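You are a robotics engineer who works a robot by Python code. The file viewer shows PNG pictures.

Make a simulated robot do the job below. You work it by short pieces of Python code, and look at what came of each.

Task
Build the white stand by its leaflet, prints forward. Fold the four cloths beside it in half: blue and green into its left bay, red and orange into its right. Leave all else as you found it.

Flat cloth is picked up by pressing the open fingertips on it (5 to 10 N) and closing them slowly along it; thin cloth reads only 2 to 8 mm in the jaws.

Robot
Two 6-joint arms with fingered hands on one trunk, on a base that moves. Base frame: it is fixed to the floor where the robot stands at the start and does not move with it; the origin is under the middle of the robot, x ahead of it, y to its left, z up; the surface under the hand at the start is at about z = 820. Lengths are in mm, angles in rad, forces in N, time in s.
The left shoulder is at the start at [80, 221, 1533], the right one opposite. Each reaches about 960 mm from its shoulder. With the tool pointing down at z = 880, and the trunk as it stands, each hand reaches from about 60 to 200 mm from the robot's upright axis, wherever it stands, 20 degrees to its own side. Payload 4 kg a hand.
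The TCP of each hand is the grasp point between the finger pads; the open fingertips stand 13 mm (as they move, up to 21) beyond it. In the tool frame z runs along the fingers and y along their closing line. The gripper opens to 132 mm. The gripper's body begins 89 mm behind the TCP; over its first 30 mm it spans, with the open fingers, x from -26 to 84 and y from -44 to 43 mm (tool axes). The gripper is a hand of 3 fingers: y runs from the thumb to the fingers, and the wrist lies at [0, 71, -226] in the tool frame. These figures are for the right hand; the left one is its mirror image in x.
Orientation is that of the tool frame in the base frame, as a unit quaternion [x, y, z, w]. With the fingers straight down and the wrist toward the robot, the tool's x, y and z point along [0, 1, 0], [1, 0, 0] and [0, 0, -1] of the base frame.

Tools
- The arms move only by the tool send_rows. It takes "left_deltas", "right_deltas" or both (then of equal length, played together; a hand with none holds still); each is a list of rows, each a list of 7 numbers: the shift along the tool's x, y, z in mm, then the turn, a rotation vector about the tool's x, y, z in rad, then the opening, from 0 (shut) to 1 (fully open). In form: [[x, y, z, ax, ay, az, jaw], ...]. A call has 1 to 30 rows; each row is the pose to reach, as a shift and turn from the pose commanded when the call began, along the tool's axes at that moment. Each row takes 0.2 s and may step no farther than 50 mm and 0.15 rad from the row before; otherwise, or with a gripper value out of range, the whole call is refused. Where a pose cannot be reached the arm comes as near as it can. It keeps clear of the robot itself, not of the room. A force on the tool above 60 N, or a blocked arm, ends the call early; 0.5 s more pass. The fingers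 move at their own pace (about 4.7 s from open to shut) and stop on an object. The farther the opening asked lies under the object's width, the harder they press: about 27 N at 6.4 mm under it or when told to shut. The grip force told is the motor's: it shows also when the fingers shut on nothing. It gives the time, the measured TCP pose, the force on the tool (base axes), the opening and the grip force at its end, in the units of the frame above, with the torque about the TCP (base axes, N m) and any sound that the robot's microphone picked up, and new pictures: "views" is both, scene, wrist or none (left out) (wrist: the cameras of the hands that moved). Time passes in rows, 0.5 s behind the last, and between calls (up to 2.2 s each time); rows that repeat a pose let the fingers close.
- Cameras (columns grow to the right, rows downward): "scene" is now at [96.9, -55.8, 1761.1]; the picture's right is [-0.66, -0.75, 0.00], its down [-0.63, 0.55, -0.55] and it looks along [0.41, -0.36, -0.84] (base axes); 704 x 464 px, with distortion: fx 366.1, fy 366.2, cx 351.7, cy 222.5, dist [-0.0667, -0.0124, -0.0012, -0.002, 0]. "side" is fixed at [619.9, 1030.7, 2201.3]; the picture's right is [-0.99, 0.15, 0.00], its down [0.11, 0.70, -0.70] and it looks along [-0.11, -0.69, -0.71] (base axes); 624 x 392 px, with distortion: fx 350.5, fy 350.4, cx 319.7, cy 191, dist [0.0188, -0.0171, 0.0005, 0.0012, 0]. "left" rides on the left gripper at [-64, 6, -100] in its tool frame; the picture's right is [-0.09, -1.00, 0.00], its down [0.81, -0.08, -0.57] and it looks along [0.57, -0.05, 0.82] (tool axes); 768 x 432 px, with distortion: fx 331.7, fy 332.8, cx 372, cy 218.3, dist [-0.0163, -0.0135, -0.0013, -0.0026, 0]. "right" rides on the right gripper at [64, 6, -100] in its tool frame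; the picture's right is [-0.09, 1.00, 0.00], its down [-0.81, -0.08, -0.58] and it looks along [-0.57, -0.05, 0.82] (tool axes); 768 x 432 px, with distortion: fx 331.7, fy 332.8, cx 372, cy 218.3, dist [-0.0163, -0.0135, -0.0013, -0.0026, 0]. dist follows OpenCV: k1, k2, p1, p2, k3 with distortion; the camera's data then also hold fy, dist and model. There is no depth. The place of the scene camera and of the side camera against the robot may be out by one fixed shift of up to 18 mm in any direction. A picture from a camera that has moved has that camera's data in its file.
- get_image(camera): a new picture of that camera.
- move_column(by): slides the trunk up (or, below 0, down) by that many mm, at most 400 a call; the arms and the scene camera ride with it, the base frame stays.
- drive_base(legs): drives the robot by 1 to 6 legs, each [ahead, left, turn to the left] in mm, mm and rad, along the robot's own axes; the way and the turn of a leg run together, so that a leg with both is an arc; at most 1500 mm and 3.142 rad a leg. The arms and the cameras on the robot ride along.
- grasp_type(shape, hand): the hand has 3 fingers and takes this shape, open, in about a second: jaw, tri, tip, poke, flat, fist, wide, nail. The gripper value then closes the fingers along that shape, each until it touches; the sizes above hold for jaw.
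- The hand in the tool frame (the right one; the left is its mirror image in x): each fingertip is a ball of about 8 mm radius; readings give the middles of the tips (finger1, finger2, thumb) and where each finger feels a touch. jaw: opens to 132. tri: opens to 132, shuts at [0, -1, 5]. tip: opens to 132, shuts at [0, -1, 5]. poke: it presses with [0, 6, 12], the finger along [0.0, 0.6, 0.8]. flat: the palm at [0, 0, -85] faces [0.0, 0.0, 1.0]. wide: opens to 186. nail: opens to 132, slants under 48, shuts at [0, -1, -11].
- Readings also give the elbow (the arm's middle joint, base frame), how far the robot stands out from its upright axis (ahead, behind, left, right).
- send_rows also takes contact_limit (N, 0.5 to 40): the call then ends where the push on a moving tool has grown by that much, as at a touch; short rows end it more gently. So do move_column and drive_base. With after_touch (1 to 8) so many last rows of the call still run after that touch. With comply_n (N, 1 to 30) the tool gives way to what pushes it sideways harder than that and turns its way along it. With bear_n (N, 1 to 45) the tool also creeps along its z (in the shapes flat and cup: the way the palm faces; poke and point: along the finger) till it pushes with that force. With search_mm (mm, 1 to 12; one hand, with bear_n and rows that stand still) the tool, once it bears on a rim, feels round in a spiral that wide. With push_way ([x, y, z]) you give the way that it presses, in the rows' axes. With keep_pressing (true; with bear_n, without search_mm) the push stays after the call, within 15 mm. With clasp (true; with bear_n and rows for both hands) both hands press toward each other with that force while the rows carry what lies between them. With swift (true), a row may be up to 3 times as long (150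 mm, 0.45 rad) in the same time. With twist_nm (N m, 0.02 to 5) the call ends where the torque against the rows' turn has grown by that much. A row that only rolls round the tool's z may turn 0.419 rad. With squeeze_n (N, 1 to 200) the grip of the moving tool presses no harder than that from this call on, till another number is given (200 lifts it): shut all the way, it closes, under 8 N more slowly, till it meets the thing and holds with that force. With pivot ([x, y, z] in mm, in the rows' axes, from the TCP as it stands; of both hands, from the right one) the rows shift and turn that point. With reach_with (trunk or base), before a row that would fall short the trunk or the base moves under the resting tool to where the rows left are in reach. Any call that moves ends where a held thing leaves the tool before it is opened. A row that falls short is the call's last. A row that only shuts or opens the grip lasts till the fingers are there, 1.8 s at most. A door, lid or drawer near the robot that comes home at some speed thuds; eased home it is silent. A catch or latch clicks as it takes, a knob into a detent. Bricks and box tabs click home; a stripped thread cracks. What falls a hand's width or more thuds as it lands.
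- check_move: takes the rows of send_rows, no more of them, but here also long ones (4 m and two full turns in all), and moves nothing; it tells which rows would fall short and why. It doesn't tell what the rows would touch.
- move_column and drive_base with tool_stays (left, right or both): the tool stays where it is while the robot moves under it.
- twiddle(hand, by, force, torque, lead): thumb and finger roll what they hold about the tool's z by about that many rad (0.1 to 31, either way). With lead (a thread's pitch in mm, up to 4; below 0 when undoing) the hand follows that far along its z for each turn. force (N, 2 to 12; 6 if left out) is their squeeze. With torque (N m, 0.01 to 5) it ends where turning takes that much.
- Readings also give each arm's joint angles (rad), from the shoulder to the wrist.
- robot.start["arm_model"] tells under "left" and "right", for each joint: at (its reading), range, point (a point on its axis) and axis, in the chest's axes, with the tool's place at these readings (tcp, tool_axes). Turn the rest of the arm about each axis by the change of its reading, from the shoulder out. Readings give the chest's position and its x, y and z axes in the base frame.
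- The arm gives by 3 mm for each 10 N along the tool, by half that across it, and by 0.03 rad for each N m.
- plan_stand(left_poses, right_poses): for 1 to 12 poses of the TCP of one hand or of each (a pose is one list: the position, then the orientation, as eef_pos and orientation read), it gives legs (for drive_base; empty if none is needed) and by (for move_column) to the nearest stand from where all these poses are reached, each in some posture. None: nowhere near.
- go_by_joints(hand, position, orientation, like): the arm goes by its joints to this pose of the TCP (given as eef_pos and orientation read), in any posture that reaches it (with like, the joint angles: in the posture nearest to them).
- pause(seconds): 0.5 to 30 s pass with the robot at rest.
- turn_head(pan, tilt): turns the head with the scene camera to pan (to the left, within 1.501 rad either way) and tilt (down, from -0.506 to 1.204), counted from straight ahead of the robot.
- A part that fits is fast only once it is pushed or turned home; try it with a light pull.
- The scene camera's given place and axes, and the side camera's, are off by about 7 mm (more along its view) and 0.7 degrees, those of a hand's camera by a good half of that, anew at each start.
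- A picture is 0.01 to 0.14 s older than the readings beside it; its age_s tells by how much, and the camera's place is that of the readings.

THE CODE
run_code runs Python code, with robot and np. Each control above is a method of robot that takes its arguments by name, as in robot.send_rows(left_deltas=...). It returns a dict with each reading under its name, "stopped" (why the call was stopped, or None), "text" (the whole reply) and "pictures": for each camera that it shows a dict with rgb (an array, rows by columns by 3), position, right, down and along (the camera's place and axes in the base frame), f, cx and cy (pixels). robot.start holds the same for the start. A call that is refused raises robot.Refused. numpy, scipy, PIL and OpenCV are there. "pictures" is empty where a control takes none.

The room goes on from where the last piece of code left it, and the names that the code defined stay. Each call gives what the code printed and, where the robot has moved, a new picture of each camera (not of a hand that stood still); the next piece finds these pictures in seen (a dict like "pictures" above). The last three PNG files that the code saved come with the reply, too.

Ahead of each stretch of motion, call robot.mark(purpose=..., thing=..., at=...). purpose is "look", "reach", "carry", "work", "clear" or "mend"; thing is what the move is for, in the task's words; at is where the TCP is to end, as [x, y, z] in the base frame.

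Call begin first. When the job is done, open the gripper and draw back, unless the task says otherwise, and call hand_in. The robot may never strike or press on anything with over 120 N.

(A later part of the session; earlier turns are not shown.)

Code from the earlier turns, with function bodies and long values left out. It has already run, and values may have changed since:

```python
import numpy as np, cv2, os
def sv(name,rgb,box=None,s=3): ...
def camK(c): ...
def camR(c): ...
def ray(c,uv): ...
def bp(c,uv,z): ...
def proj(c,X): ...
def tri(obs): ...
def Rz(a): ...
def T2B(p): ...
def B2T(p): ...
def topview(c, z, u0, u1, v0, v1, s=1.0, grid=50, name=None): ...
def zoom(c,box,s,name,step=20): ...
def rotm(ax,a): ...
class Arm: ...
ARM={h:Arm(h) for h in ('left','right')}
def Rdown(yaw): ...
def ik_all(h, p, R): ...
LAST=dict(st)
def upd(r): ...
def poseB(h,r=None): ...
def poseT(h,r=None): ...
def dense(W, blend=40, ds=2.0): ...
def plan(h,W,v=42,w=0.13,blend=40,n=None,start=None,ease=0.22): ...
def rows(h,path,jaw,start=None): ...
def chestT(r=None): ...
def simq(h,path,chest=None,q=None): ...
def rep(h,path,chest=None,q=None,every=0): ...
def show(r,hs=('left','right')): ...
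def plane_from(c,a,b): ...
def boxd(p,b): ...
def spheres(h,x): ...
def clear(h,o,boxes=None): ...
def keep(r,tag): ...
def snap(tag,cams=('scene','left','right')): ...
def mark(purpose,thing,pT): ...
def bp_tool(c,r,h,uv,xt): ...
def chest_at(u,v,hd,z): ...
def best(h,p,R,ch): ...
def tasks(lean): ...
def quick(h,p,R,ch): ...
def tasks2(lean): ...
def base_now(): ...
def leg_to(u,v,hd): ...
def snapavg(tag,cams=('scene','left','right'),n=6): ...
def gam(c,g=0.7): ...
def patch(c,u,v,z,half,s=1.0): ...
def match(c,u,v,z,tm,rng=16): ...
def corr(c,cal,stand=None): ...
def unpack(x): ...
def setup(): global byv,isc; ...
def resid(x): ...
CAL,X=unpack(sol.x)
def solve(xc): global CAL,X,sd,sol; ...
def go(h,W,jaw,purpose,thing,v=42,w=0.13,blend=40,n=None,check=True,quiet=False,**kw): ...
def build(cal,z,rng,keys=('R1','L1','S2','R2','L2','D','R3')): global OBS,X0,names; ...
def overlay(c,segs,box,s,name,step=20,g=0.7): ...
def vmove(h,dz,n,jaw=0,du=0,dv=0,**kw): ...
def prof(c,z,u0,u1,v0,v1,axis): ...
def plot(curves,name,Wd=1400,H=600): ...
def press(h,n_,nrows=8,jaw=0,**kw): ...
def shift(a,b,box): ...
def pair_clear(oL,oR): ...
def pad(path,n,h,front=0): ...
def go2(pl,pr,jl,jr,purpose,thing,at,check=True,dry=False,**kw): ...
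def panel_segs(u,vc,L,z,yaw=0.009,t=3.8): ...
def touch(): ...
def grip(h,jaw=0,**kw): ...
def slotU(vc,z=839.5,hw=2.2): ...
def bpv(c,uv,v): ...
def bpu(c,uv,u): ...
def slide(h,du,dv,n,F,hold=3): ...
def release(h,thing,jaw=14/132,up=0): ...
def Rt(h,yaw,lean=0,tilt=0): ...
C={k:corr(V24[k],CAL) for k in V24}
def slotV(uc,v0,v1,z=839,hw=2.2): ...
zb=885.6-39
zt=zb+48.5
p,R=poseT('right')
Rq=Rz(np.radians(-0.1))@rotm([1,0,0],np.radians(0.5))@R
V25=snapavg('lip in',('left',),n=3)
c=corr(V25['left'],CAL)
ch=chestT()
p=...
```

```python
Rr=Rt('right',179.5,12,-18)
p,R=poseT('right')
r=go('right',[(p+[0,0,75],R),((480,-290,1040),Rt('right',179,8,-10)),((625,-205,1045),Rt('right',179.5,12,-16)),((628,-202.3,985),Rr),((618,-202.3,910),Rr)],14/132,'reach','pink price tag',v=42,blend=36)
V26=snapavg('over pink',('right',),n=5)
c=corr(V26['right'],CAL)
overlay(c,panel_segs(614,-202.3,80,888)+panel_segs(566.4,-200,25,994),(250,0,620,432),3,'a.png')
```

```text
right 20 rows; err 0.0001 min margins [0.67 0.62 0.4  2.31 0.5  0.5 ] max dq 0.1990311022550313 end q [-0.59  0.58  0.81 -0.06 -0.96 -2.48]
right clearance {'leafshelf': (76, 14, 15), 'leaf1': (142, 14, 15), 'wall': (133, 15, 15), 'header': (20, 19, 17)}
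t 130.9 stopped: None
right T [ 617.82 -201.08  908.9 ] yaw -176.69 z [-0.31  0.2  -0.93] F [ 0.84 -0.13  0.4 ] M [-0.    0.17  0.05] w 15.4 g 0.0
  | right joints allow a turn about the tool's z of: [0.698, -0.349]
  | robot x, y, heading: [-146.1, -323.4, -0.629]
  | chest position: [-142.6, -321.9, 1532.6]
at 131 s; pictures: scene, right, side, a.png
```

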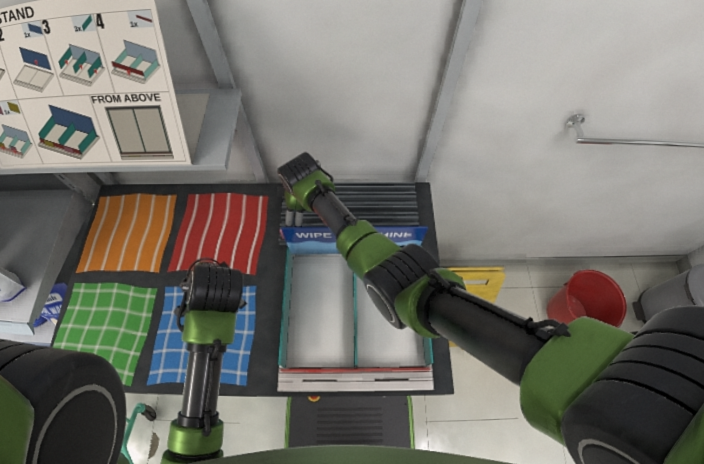

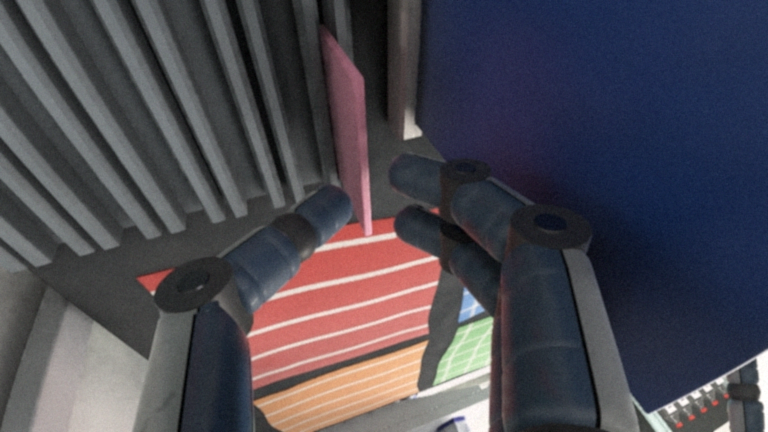

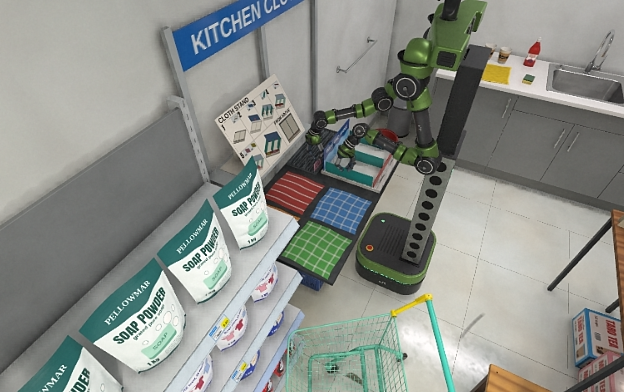

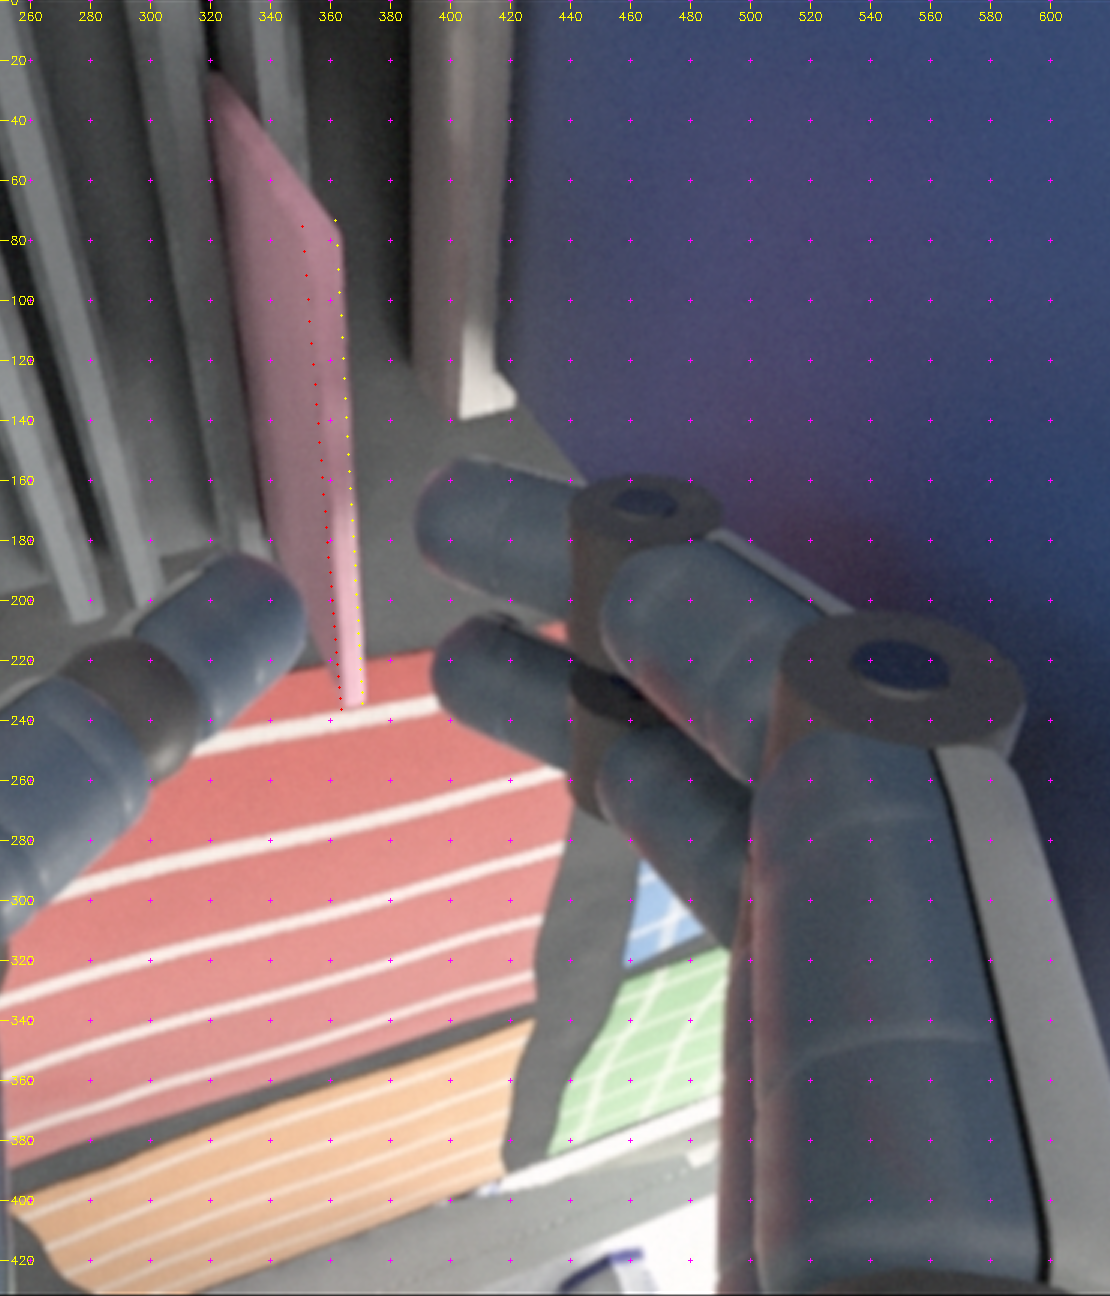

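```python
r=go('right',[((616.4,-202.1,880),Rr)],14/132,'reach','pink price tag',v=12,blend=0,contact_limit=6);touch()
assert not r['stopped']
grip('right');GP=poseT('right');print(LAST['right_fingertips'])
assert any('right_touch' in l for l in LAST['text'].split('\n'))
offv=GP[0][1]+202.1
Rq=Rt('right',179.45,12,-9)
vt=-447.9+offv;ut=237.3+1.2
Wp=[((GP[0][0]-0.5,GP[0][1],905),Rt('right',179.5,12,-16)),((628,-204,960),Rt('right',179.5,12,-13)),((630,-208,1070),Rq),((500,-295,1070),Rq),((250,-440,985),Rq),((ut,vt,950),Rq),((ut,vt,902),Rq)]
pth=plan('right',Wp,v=42,blend=30);o=rep('right',pth);print(pair_clear(simq('left',[poseT('left')])*len(o),o))
r=go('right',Wp,0,'carry','pink price tag',v=42,blend=30)
V27=snapavg('pink hover',('right','scene','left'));C={k:corr(V27[k],CAL) for k in V27};touch()
overlay(C['right'],slotV(237.0,-488.3,-406.4),(290,0,450,300),4,'a.png',10)
zoom(V27['scene'],(340,345,445,400),12,'c.png',10)
```

```text
right 4 rows; err 0.0000 min margins [1.27 1.54 0.61 2.79 1.07 0.53] max dq 0.05530720860759397 end q [-0.59  0.62  0.65 -0.07 -0.84 -2.46]
right clearance {'leafshelf': (87, 0, 12), 'wall': (142, 0, 15), 'header': (18, 3, 17)}
t 132.5 stopped: None
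right T [ 616.28 -202.2   880.1 ] yaw -176.61 z [-0.31  0.2  -0.93] F [ 0.62 -0.17  0.6 ] M [0.   0.11 0.03] w 15.4 g 0.0
  | right joints allow a turn about the tool's z of: [0.349, -0.349]
  | robot x, y, heading: [-146.1, -323.4, -0.629]
  | chest position: [-142.5, -321.9, 1532.6]
[]
t 133.8 stopped: None
right T [ 616.8  -202.07  880.1 ] yaw -176.62 z [-0.31  0.2  -0.93] F [ 0.98 -0.16  0.8 ] M [-0.02  0.07  0.  ] w 0.5 g 26.7
  | right joints allow a turn about the tool's z of: [0.349, -0.349]
  | robot x, y, heading: [-146.1, -323.4, -0.629]
  | chest position: [-142.3, -322.0, 1532.6]
['right_touch: [[12.4, 3.3, 3.8], [-12.0, 3.2, 2.8], [-0.1, -1.1, 4.8]]']
[[11.9, 7.9, 5.3], [-12.4, 7.4, 5.5], [-0.4, -7.1, 3.2]]
right 23 rows; err 0.0001 min margins [0.94 0.34 0.18 2.46 0.48 0.51] max dq 0.1735409570757558 end q [-0.92 -0.79  2.14 -0.4  -0.9  -1.97]
137.21506741567234
right 23 rows; err 0.0001 min margins [0.94 0.34 0.18 2.46 0.48 0.51] max dq 0.1735409570757558 end q [-0.92 -0.79  2.14 -0.4  -0.9  -1.97]
right clearance {'leafshelf': (79, 5, 15), 'leaf1': (138, 6, 15), 'wall': (142, 4, 15), 'header': (17, 1, 17)}
t 139.7 stopped: None
right T [ 237.62 -449.32  902.9 ] yaw -178.43 z [-0.16  0.21 -0.96] F [ 0.46 -0.29  0.5 ] M [0.04 0.09 0.05] w 0.5 g 26.8
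  | right joints allow a turn about the tool's z of: [1.571, -0.175]
  | robot x, y, heading: [-146.1, -323.4, -0.629]
  | chest position: [-145.7, -322.0, 1532.6]
['right_touch: [[10.5, 3.2, 3.8], [-11.9, 2.8, 4.4], [-0.1, -1.9, 4.0]]']
at 140 s; pictures: scene, right, side, a.png, c.png
```

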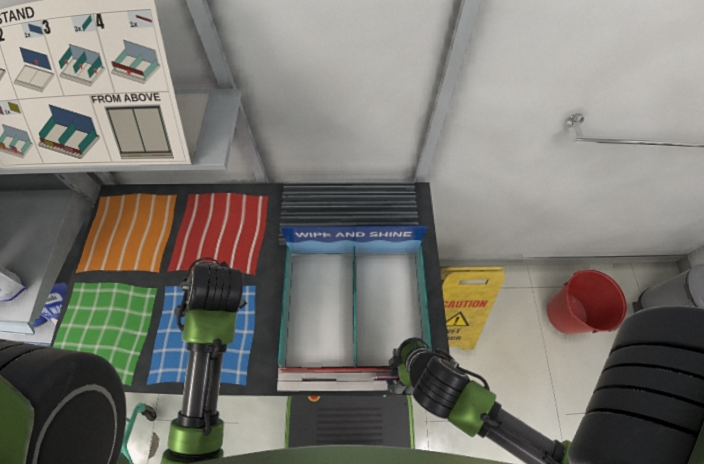

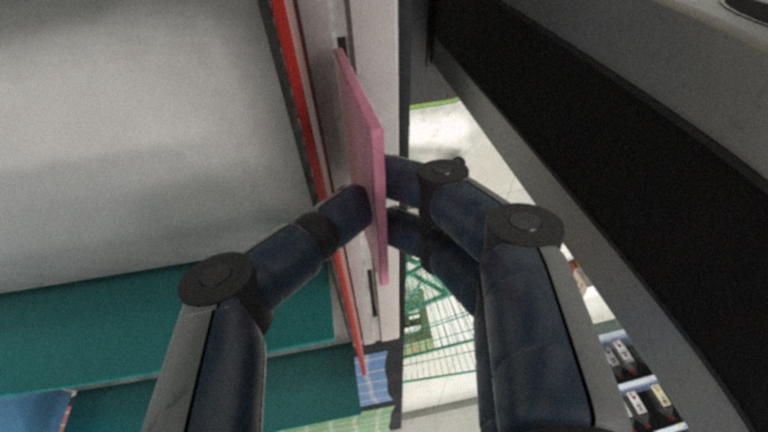

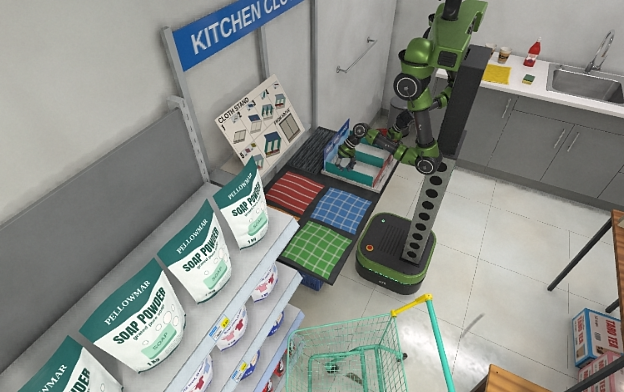

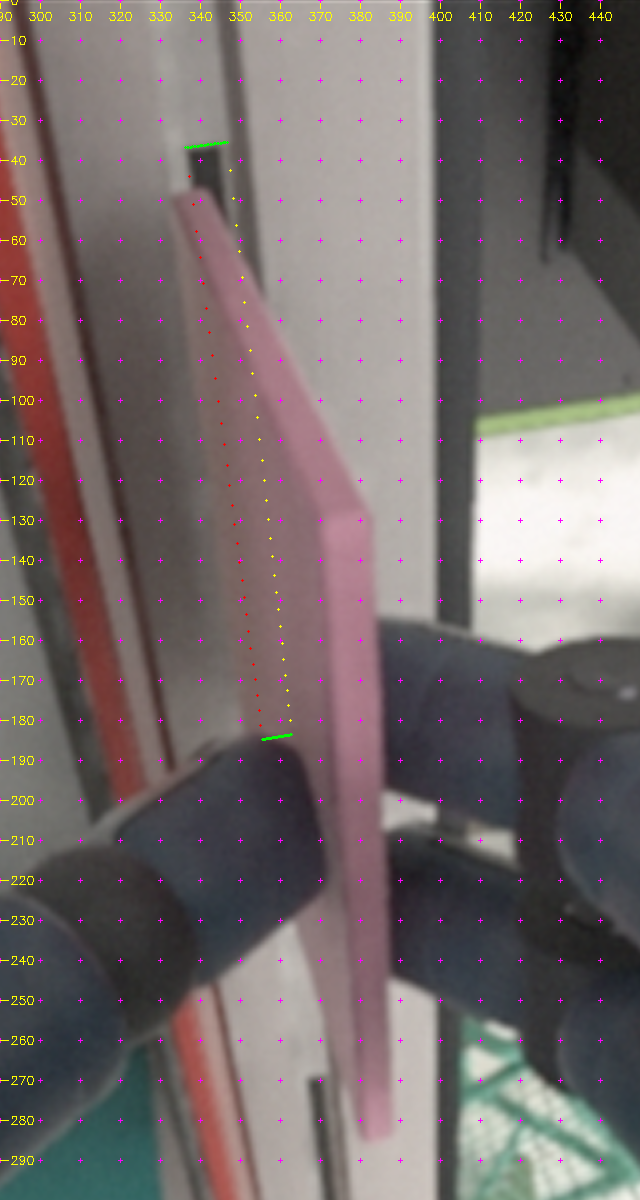

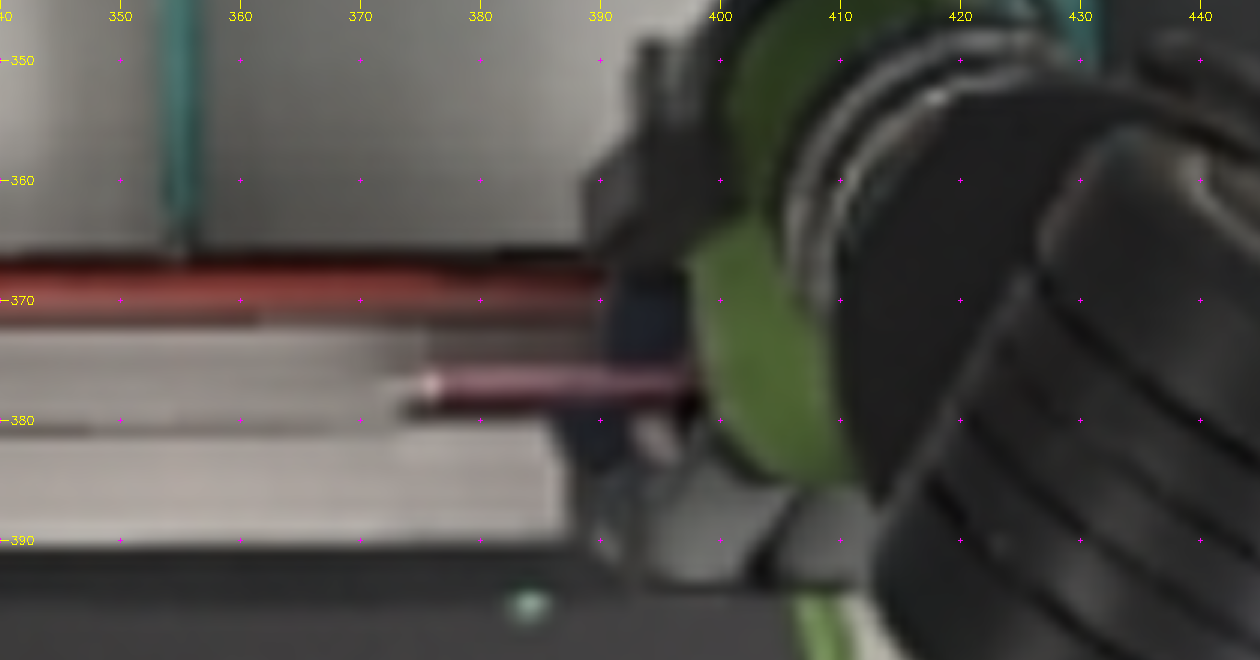

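```python
zb=902.9-53.1;zt=zb+61
c=C['right']
print('bottom near',B2T(bp(c,[(332.8,48.3),(341,46.8)],zb)))
print('top near',B2T(bp(c,[(371,129.5),(383,127.5)],zt)),'top far',B2T(bp(c,[(380.5,285.5),(388.3,284)],zt)))
print('bottom edge',B2T(bp(c,[(351,182)],zb)))
print('slot near end',B2T(bp(c,[(336.8,37.3),(345,36)],839)),'slot2',B2T(bp(c,[(366.8,269.5),(372,269)],839)))
print('lip top',B2T(bp(c,[(270,0),(283,0),(362,376),(366.5,376)],874.5)))
zoom(gam(V27['right']),(320,20,400,140),10,'a.png',10)
```

```text
bottom near [[ 240.66 -487.87  849.8 ]
 [ 237.36 -488.    849.8 ]]
top near [[ 235.76 -487.84  910.8 ]
 [ 232.45 -487.88  910.8 ]] top far [[ 237.22 -408.51  910.8 ]
 [ 233.67 -408.53  910.8 ]]
bottom edge [[ 241.58 -418.38  849.8 ]]
slot near end [[ 237.96 -488.1   839.  ]
 [ 234.49 -488.17  839.  ]] slot2 [[ 239.38 -316.98  839.  ]
 [ 235.22 -316.34  839.  ]]
lip top [[ 257.35 -512.23  874.5 ]
 [ 253.71 -511.8   874.5 ]
 [ 260.97 -182.42  874.5 ]
 [ 256.53 -179.63  874.5 ]]
at 140 s; pictures: a.png
```

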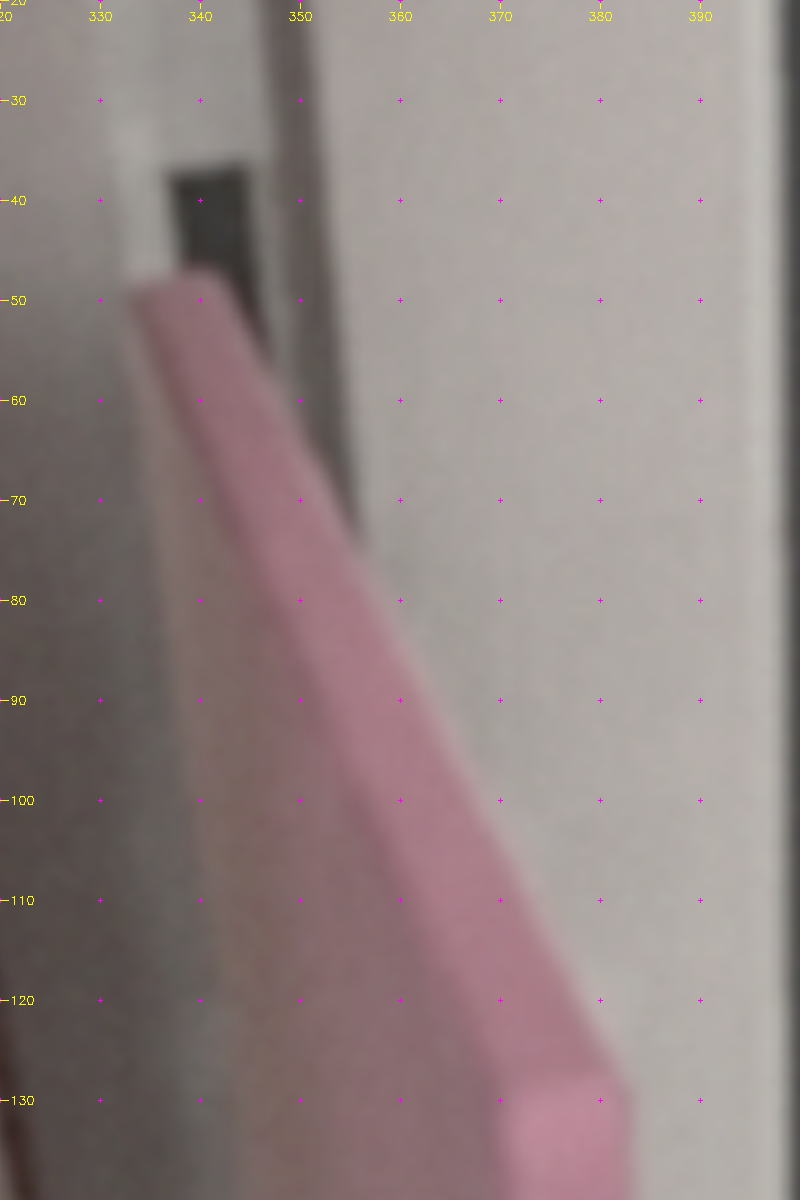

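```python
p,R=poseT('right')
Rq=Rz(np.radians(0.4))@rotm([0,1,0],np.radians(4.6))@R
print(Rq[:,2])
r=go('right',[(p+[1.1,1.0,-6],Rq)],0,'carry','pink price tag',v=4,w=0.03,blend=0,n=4)
V28=snapavg('pink hover2',('right',),n=4);c=corr(V28['right'],CAL)
zb=LAST['right_eef_pos'][2]-53.1
bn=B2T(bp(c,[(332.8,48.3),(341,46.8)],zb));print('bottom near',bn,B2T(bp(c,[(351,182)],zb)))
overlay(c,slotV(237.25,-488.1,-406.3,hw=1.9),(310,10,410,200),6,'a.png',10)
```

```text
[-0.23  0.21 -0.95]
right 4 rows; err 0.0000 min margins [0.99 0.37 0.43 2.51 1.09 0.77] max dq 0.07568429678314859 end q [-0.75 -0.74  2.12 -0.22 -0.91 -2.23]
right clearance {}
t 140.9 stopped: None
right T [ 239.12 -447.98  896.1 ] yaw -178.04 z [-0.23  0.21 -0.95] F [ 0.4  -0.21  0.5 ] M [-0.01  0.08  0.04] w 0.0 g 27.3
  | right joints allow a turn about the tool's z of: [1.571, -0.175]
  | robot x, y, heading: [-146.1, -323.4, -0.629]
  | chest position: [-145.5, -321.9, 1532.6]
bottom near [[ 238.33 -486.59  843.  ]
 [ 235.02 -486.66  843.  ]] [[ 238.76 -417.19  843.  ]]
at 141 s; pictures: scene, right, side, a.png
```

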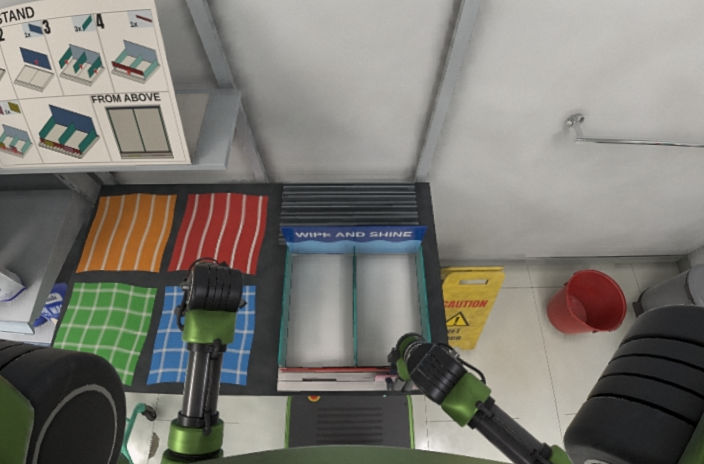

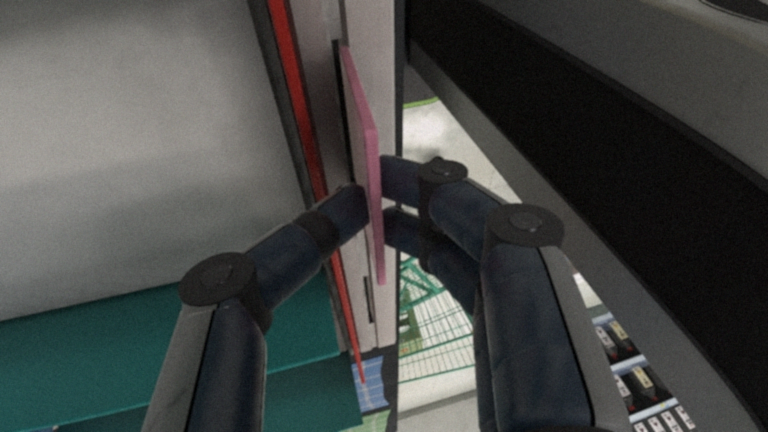

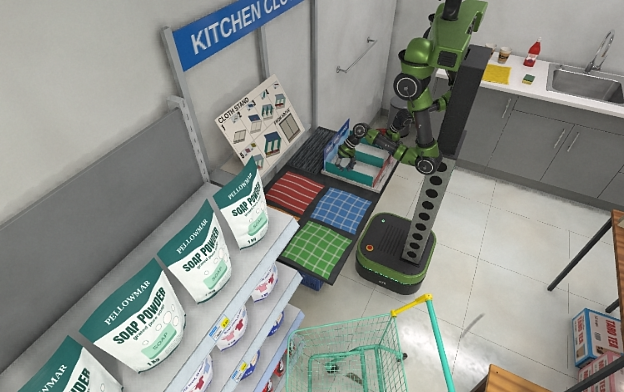

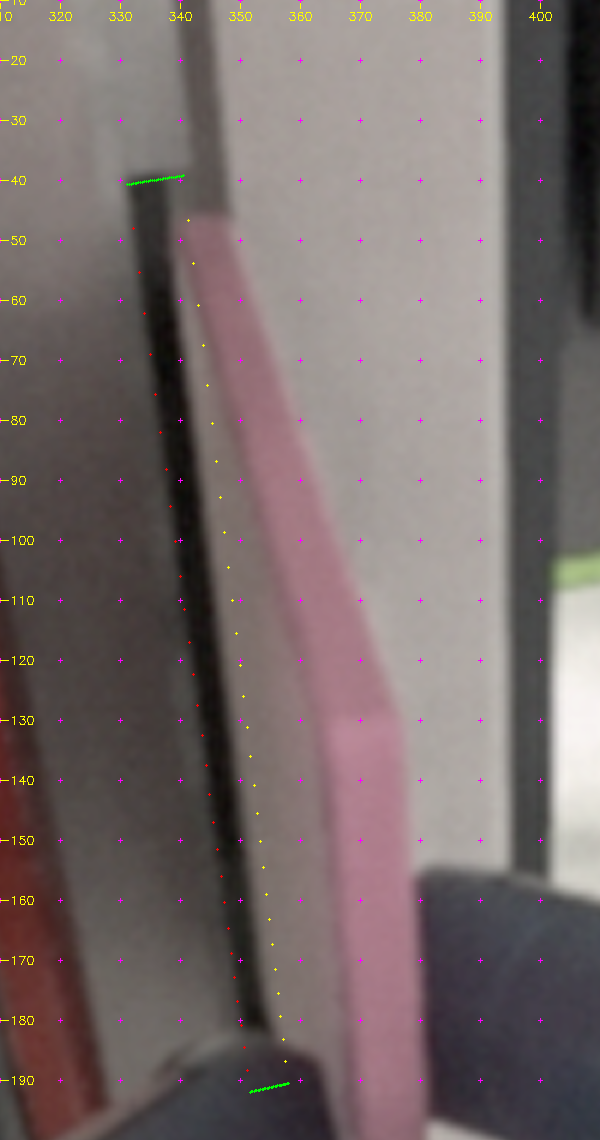

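```python
zt=zb+61
print('bottom near',B2T(bp(c,[(338.5,47),(348,46)],zb)),B2T(bp(c,[(354.5,181)],zb)))
print('top near',B2T(bp(c,[(364.5,130),(377,128.5)],zt)))
print(LAST['right_fingertips']);touch()
a=robot.get_image(camera='right')['pictures']['right'];a['cam']='right'
zoom(gam(a),(310,10,410,300),4,'a.png',10)
```

```text
bottom near [[ 236.01 -486.74  843.  ]
 [ 232.19 -486.54  843.  ]] [[ 236.78 -417.36  843.  ]]
top near [[ 239.99 -486.75  904.  ]
 [ 236.52 -486.47  904.  ]]
[[12.0, 6.6, 5.0], [-12.0, 6.8, 4.8], [0.0, -8.5, 4.3]]
['right_touch: [[11.0, 2.3, 4.2], [-12.6, 2.5, 4.1], [0.0, -2.6, 5.0]]']
at 141 s; pictures: a.png
```

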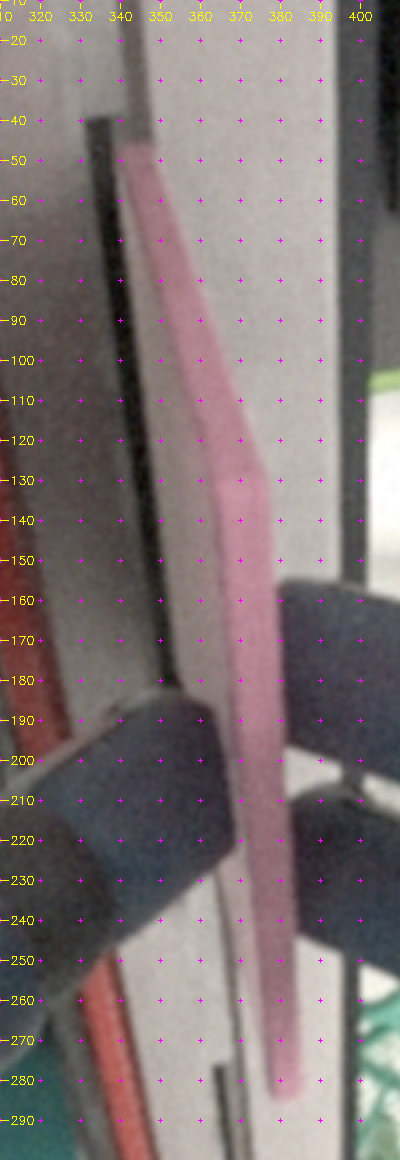

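```python
p,R=poseT('right')
Rq=rotm([0,1,0],np.radians(-3.8))@R
r=go('right',[(p+[-1.4,-0.3,-0.5],Rq)],0,'carry','pink price tag',v=4,w=0.025,blend=0,n=4)
V29=snapavg('pink hover3',('right',),n=4);c=corr(V29['right'],CAL)
overlay(c,slotV(237.25,-488.1,-406.3,hw=1.9),(310,10,410,200),6,'a.png',10)
```

```text
right 4 rows; err 0.0000 min margins [0.99 0.38 0.45 2.51 1.11 0.8 ] max dq 0.0626645854162633 end q [-0.87 -0.77  2.12 -0.35 -0.88 -2.05]
right clearance {}
t 142.1 stopped: None
right T [ 237.73 -448.62  896.  ] yaw -178.03 z [-0.17  0.21 -0.96] F [ 0.71 -0.47  0.1 ] M [0.07 0.12 0.02] w 0.0 g 26.8
  | right joints allow a turn about the tool's z of: [1.571, -0.175]
  | robot x, y, heading: [-146.1, -323.4, -0.629]
  | chest position: [-145.6, -322.1, 1532.6]
at 142 s; pictures: scene, right, side, a.png
```

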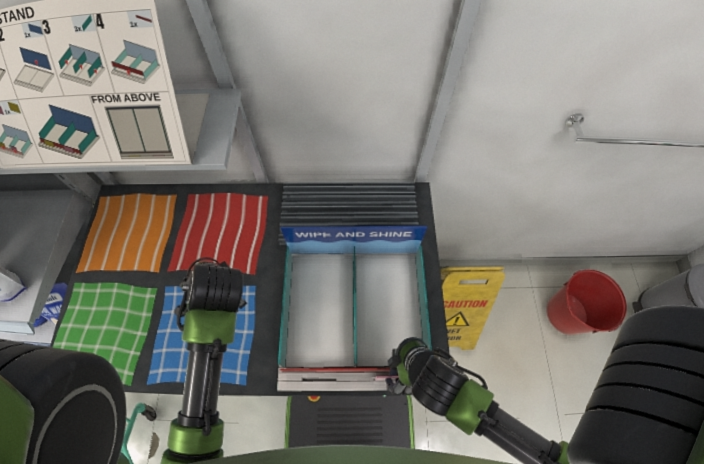

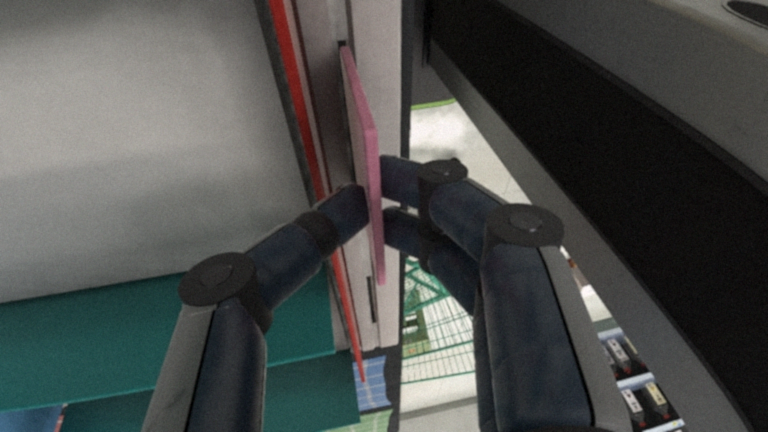

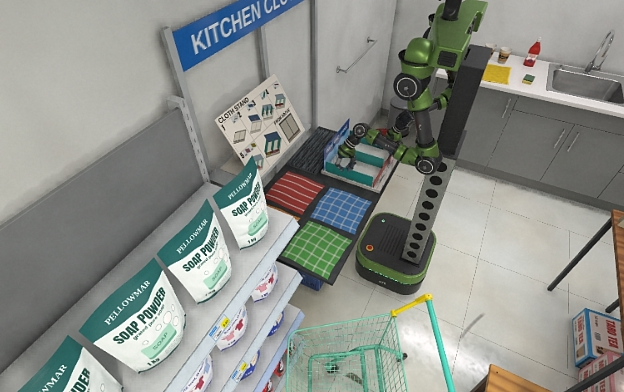

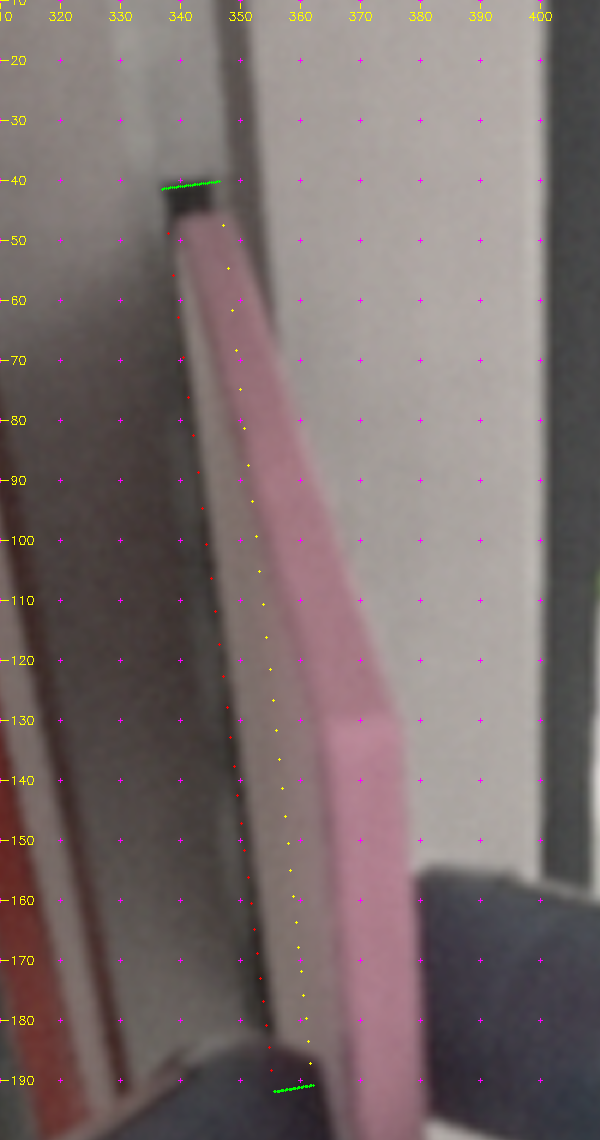

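```python
mark('work','pink price tag into the right slot',(237.7,-448.5,884.5))
r=vmove('right',-11.5,5,contact_limit=5,du=0.2);touch()
V30=snapavg('pink in',('right',),n=4);c=corr(V30['right'],CAL)
overlay(c,slotV(237.25,-488.1,-406.3,hw=1.9),(280,10,420,300),4,'a.png',10)
```

```text
t 143.5 stopped: None
right T [ 237.91 -448.86  884.9 ] yaw -178.13 z [-0.17  0.21 -0.96] F [ 0.65 -0.39  0.4 ] M [0.05 0.12 0.04] w 0.0 g 27.2
  | right joints allow a turn about the tool's z of: [1.745, -0.175]
  | robot x, y, heading: [-146.1, -323.4, -0.629]
  | chest position: [-145.6, -322.0, 1532.6]
['right_touch: [[11.8, 2.0, 4.2], [-12.0, 2.4, 4.5], [0.4, -2.9, 5.4]]']
at 143 s; pictures: scene, right, side, a.png
```

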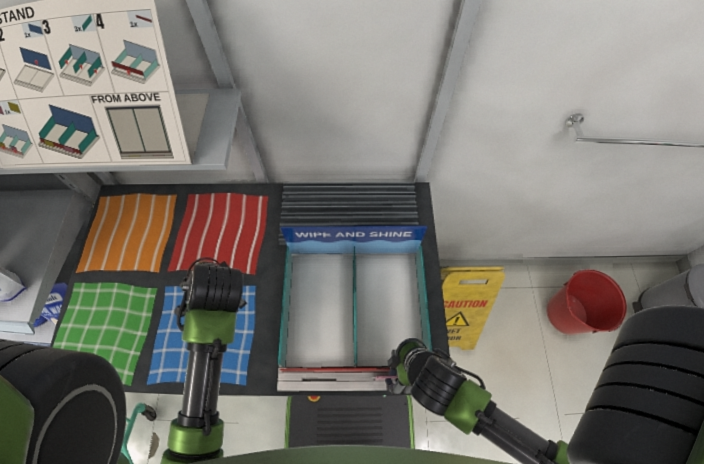

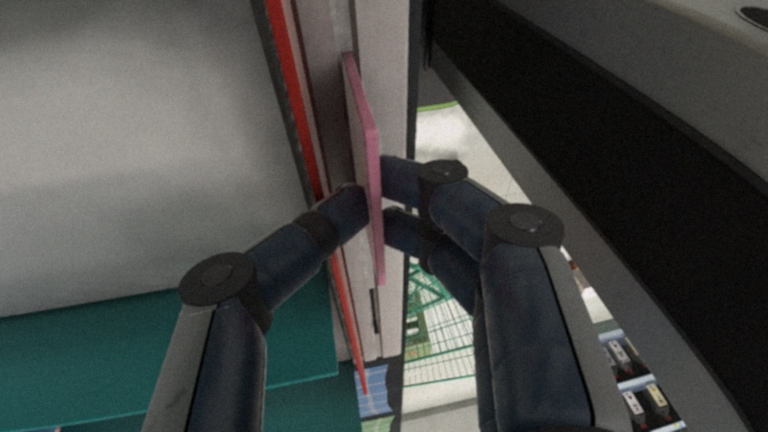

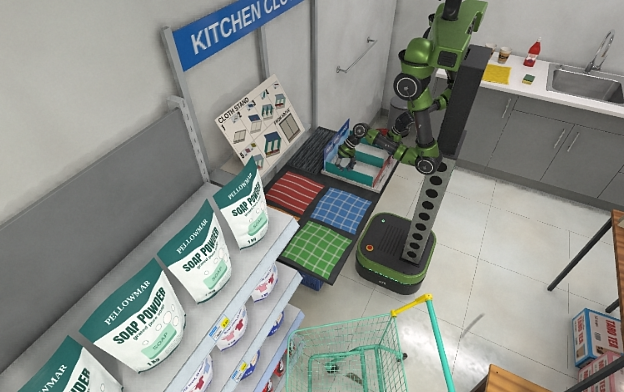

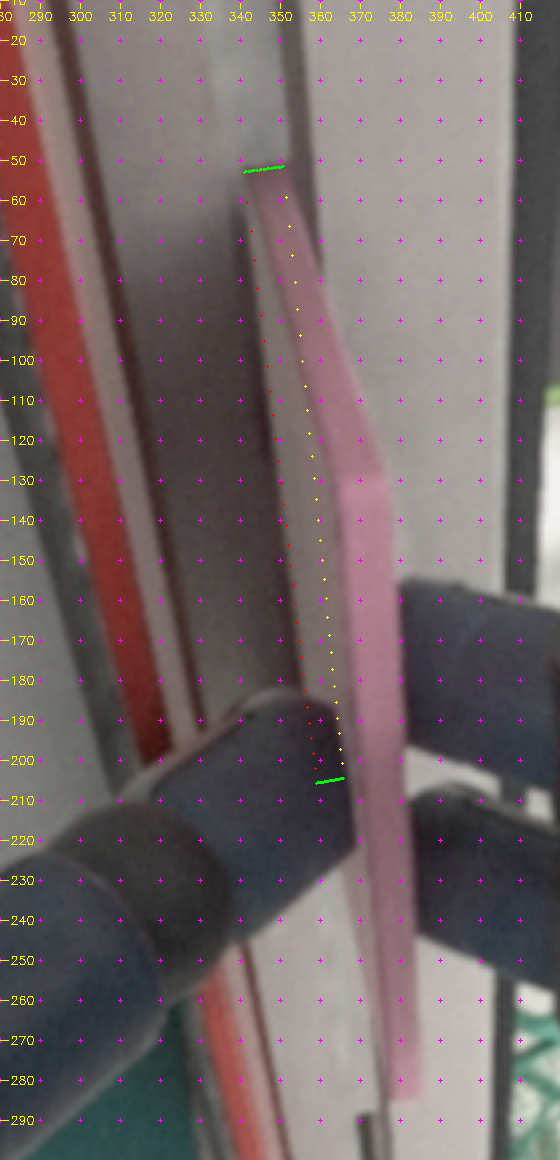

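```python
def letgo_tag(h,thing):
    p,R=poseT(h);j=12.6/132
    ds=[[0,0,0.01],[-0.5,0,0.3],[-1.5,0,2],[-2,0,3],[-2,0,3.01]]
    mark('clear',thing,p+ds[-1])
    r=upd(robot.send_rows(**{h+'_deltas':[[*map(float,R.T@np.array(d_)),0,0,0,j] for d_ in ds]}));show(r,(h,));touch()
letgo_tag('right','pink price tag')
V31=snapavg('pink rel',('right',),n=4);c=corr(V31['right'],CAL)
overlay(c,slotV(237.25,-488.1,-406.3,hw=1.9)+slotV(237.25,-487.5,-408,z=886.6,hw=1.8),(280,10,420,300),4,'a.png',10)
```

```text
t 145.7 stopped: None
right T [ 234.77 -448.79  887.9 ] yaw -178.03 z [-0.17  0.21 -0.96] F [-3.98  0.2   2.5 ] M [0.03 0.15 0.03] w 12.4 g 0.0
  | right joints allow a turn about the tool's z of: [1.745, -0.175]
  | robot x, y, heading: [-146.1, -323.4, -0.629]
  | chest position: [-146.3, -321.5, 1532.6]
['right_touch: [-, -, [1.0, -24.2, 7.9]]']
at 146 s; pictures: scene, right, side, a.png
```

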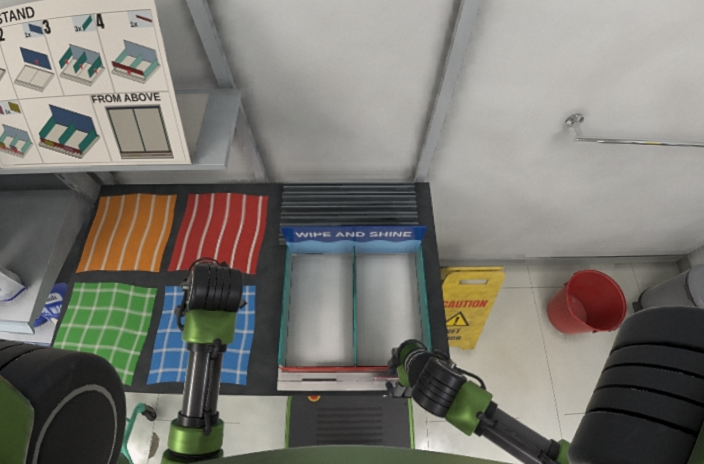

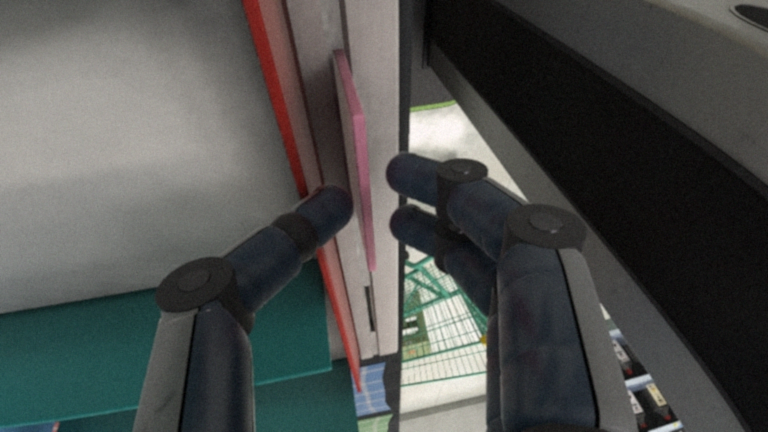

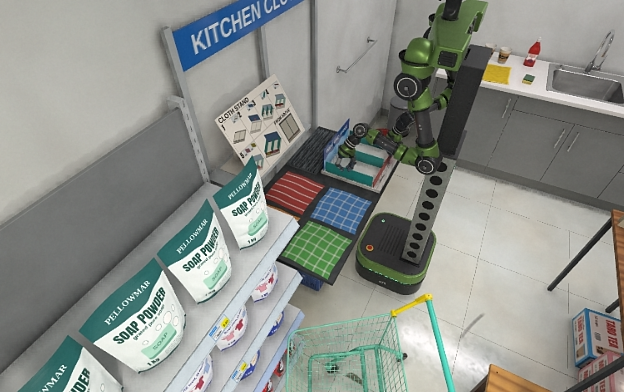

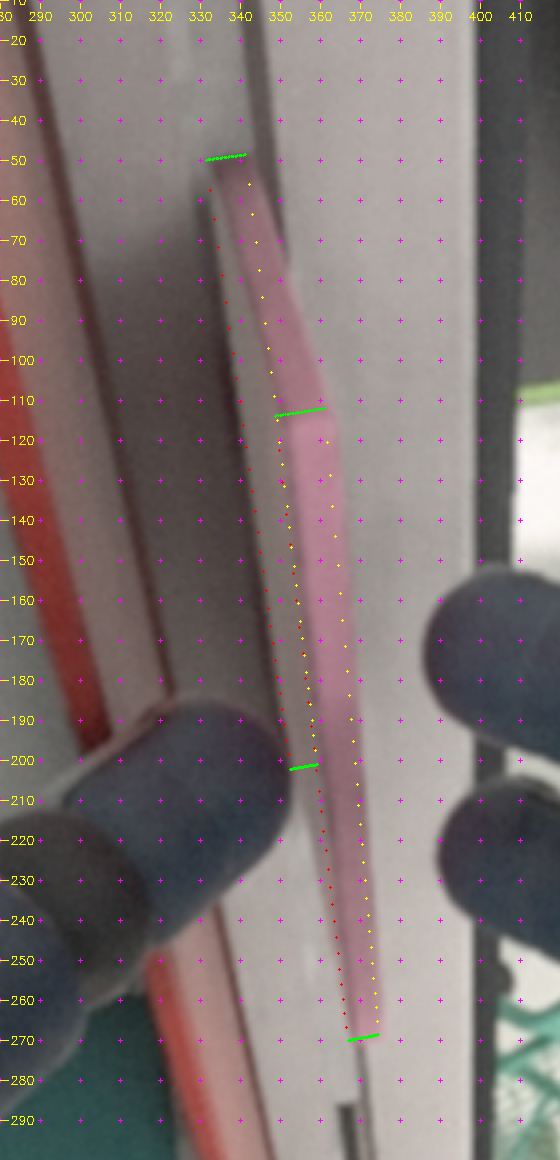

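```python
p,R=poseT('right')
pr=plan('right',[(p+[-0.5,0,25],R),((250,-460,960),R),((390,-608,1000),Rt('right',135))],v=36,blend=24)
Rl=Rt('left',179.5,13,-18)
pl=plan('left',[((480,-270,1045),Rt('left',-168,7,-8)),((622,-495,1048),Rt('left',179.5,13,-16)),((626,-501.2,985),Rl),((615.5,-501.2,910),Rl)],v=42,blend=36)
pl=[poseT('left')]*3+pl
r=go2(pl,pr,14/132,12.6/132,'reach','yellow price tag',(615.5,-501.2,910))
V32=snapavg('over yellow',('left','right'),n=5)
c=corr(V32['left'],CAL)
overlay(c,panel_segs(611.3,-501.2,80,888),(200,0,520,432),3,'a.png')
```

```text
left 22 rows; err 0.0001 min margins [1.27 0.65 0.27 2.34 0.48 0.48] max dq 0.19301702266493703 end q [-0.6   0.59  0.78 -0.04 -0.93 -2.49]
right 22 rows; err 0.0001 min margins [0.97 0.34 0.21 2.35 0.69 0.59] max dq 0.1954801111349207 end q [-0.05 -0.51  2.3  -0.51 -1.32 -2.3 ]
left clearance {'leafshelf': (125, 7, 15), 'wall': (134, 17, 15), 'header': (18, 21, 17)}
right clearance {}
between arms 142
t 151.5 stopped: None
left T [ 616.33 -500.97  910.  ] yaw 175.21 z [-0.31 -0.21 -0.93] F [0.44 0.07 0.6 ] M [ 0.1   0.03 -0.04] w 15.1 g 0.0
right T [ 391.38 -606.96 1000.1 ] yaw 135.04 z [-0.   -0.01 -1.  ] F [ 0.44  0.07 -0.6 ] M [-0.04  0.06 -0.02] w 11.9 g 0.0
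  | left joints allow a turn about the tool's z of: [0.349, -0.698]
  | right joints allow a turn about the tool's z of: [0.873, -0.524]
  | robot x, y, heading: [-146.1, -323.4, -0.629]
  | chest position: [-144.4, -324.1, 1532.6]
at 151 s; pictures: scene, right, left, side, a.png
```

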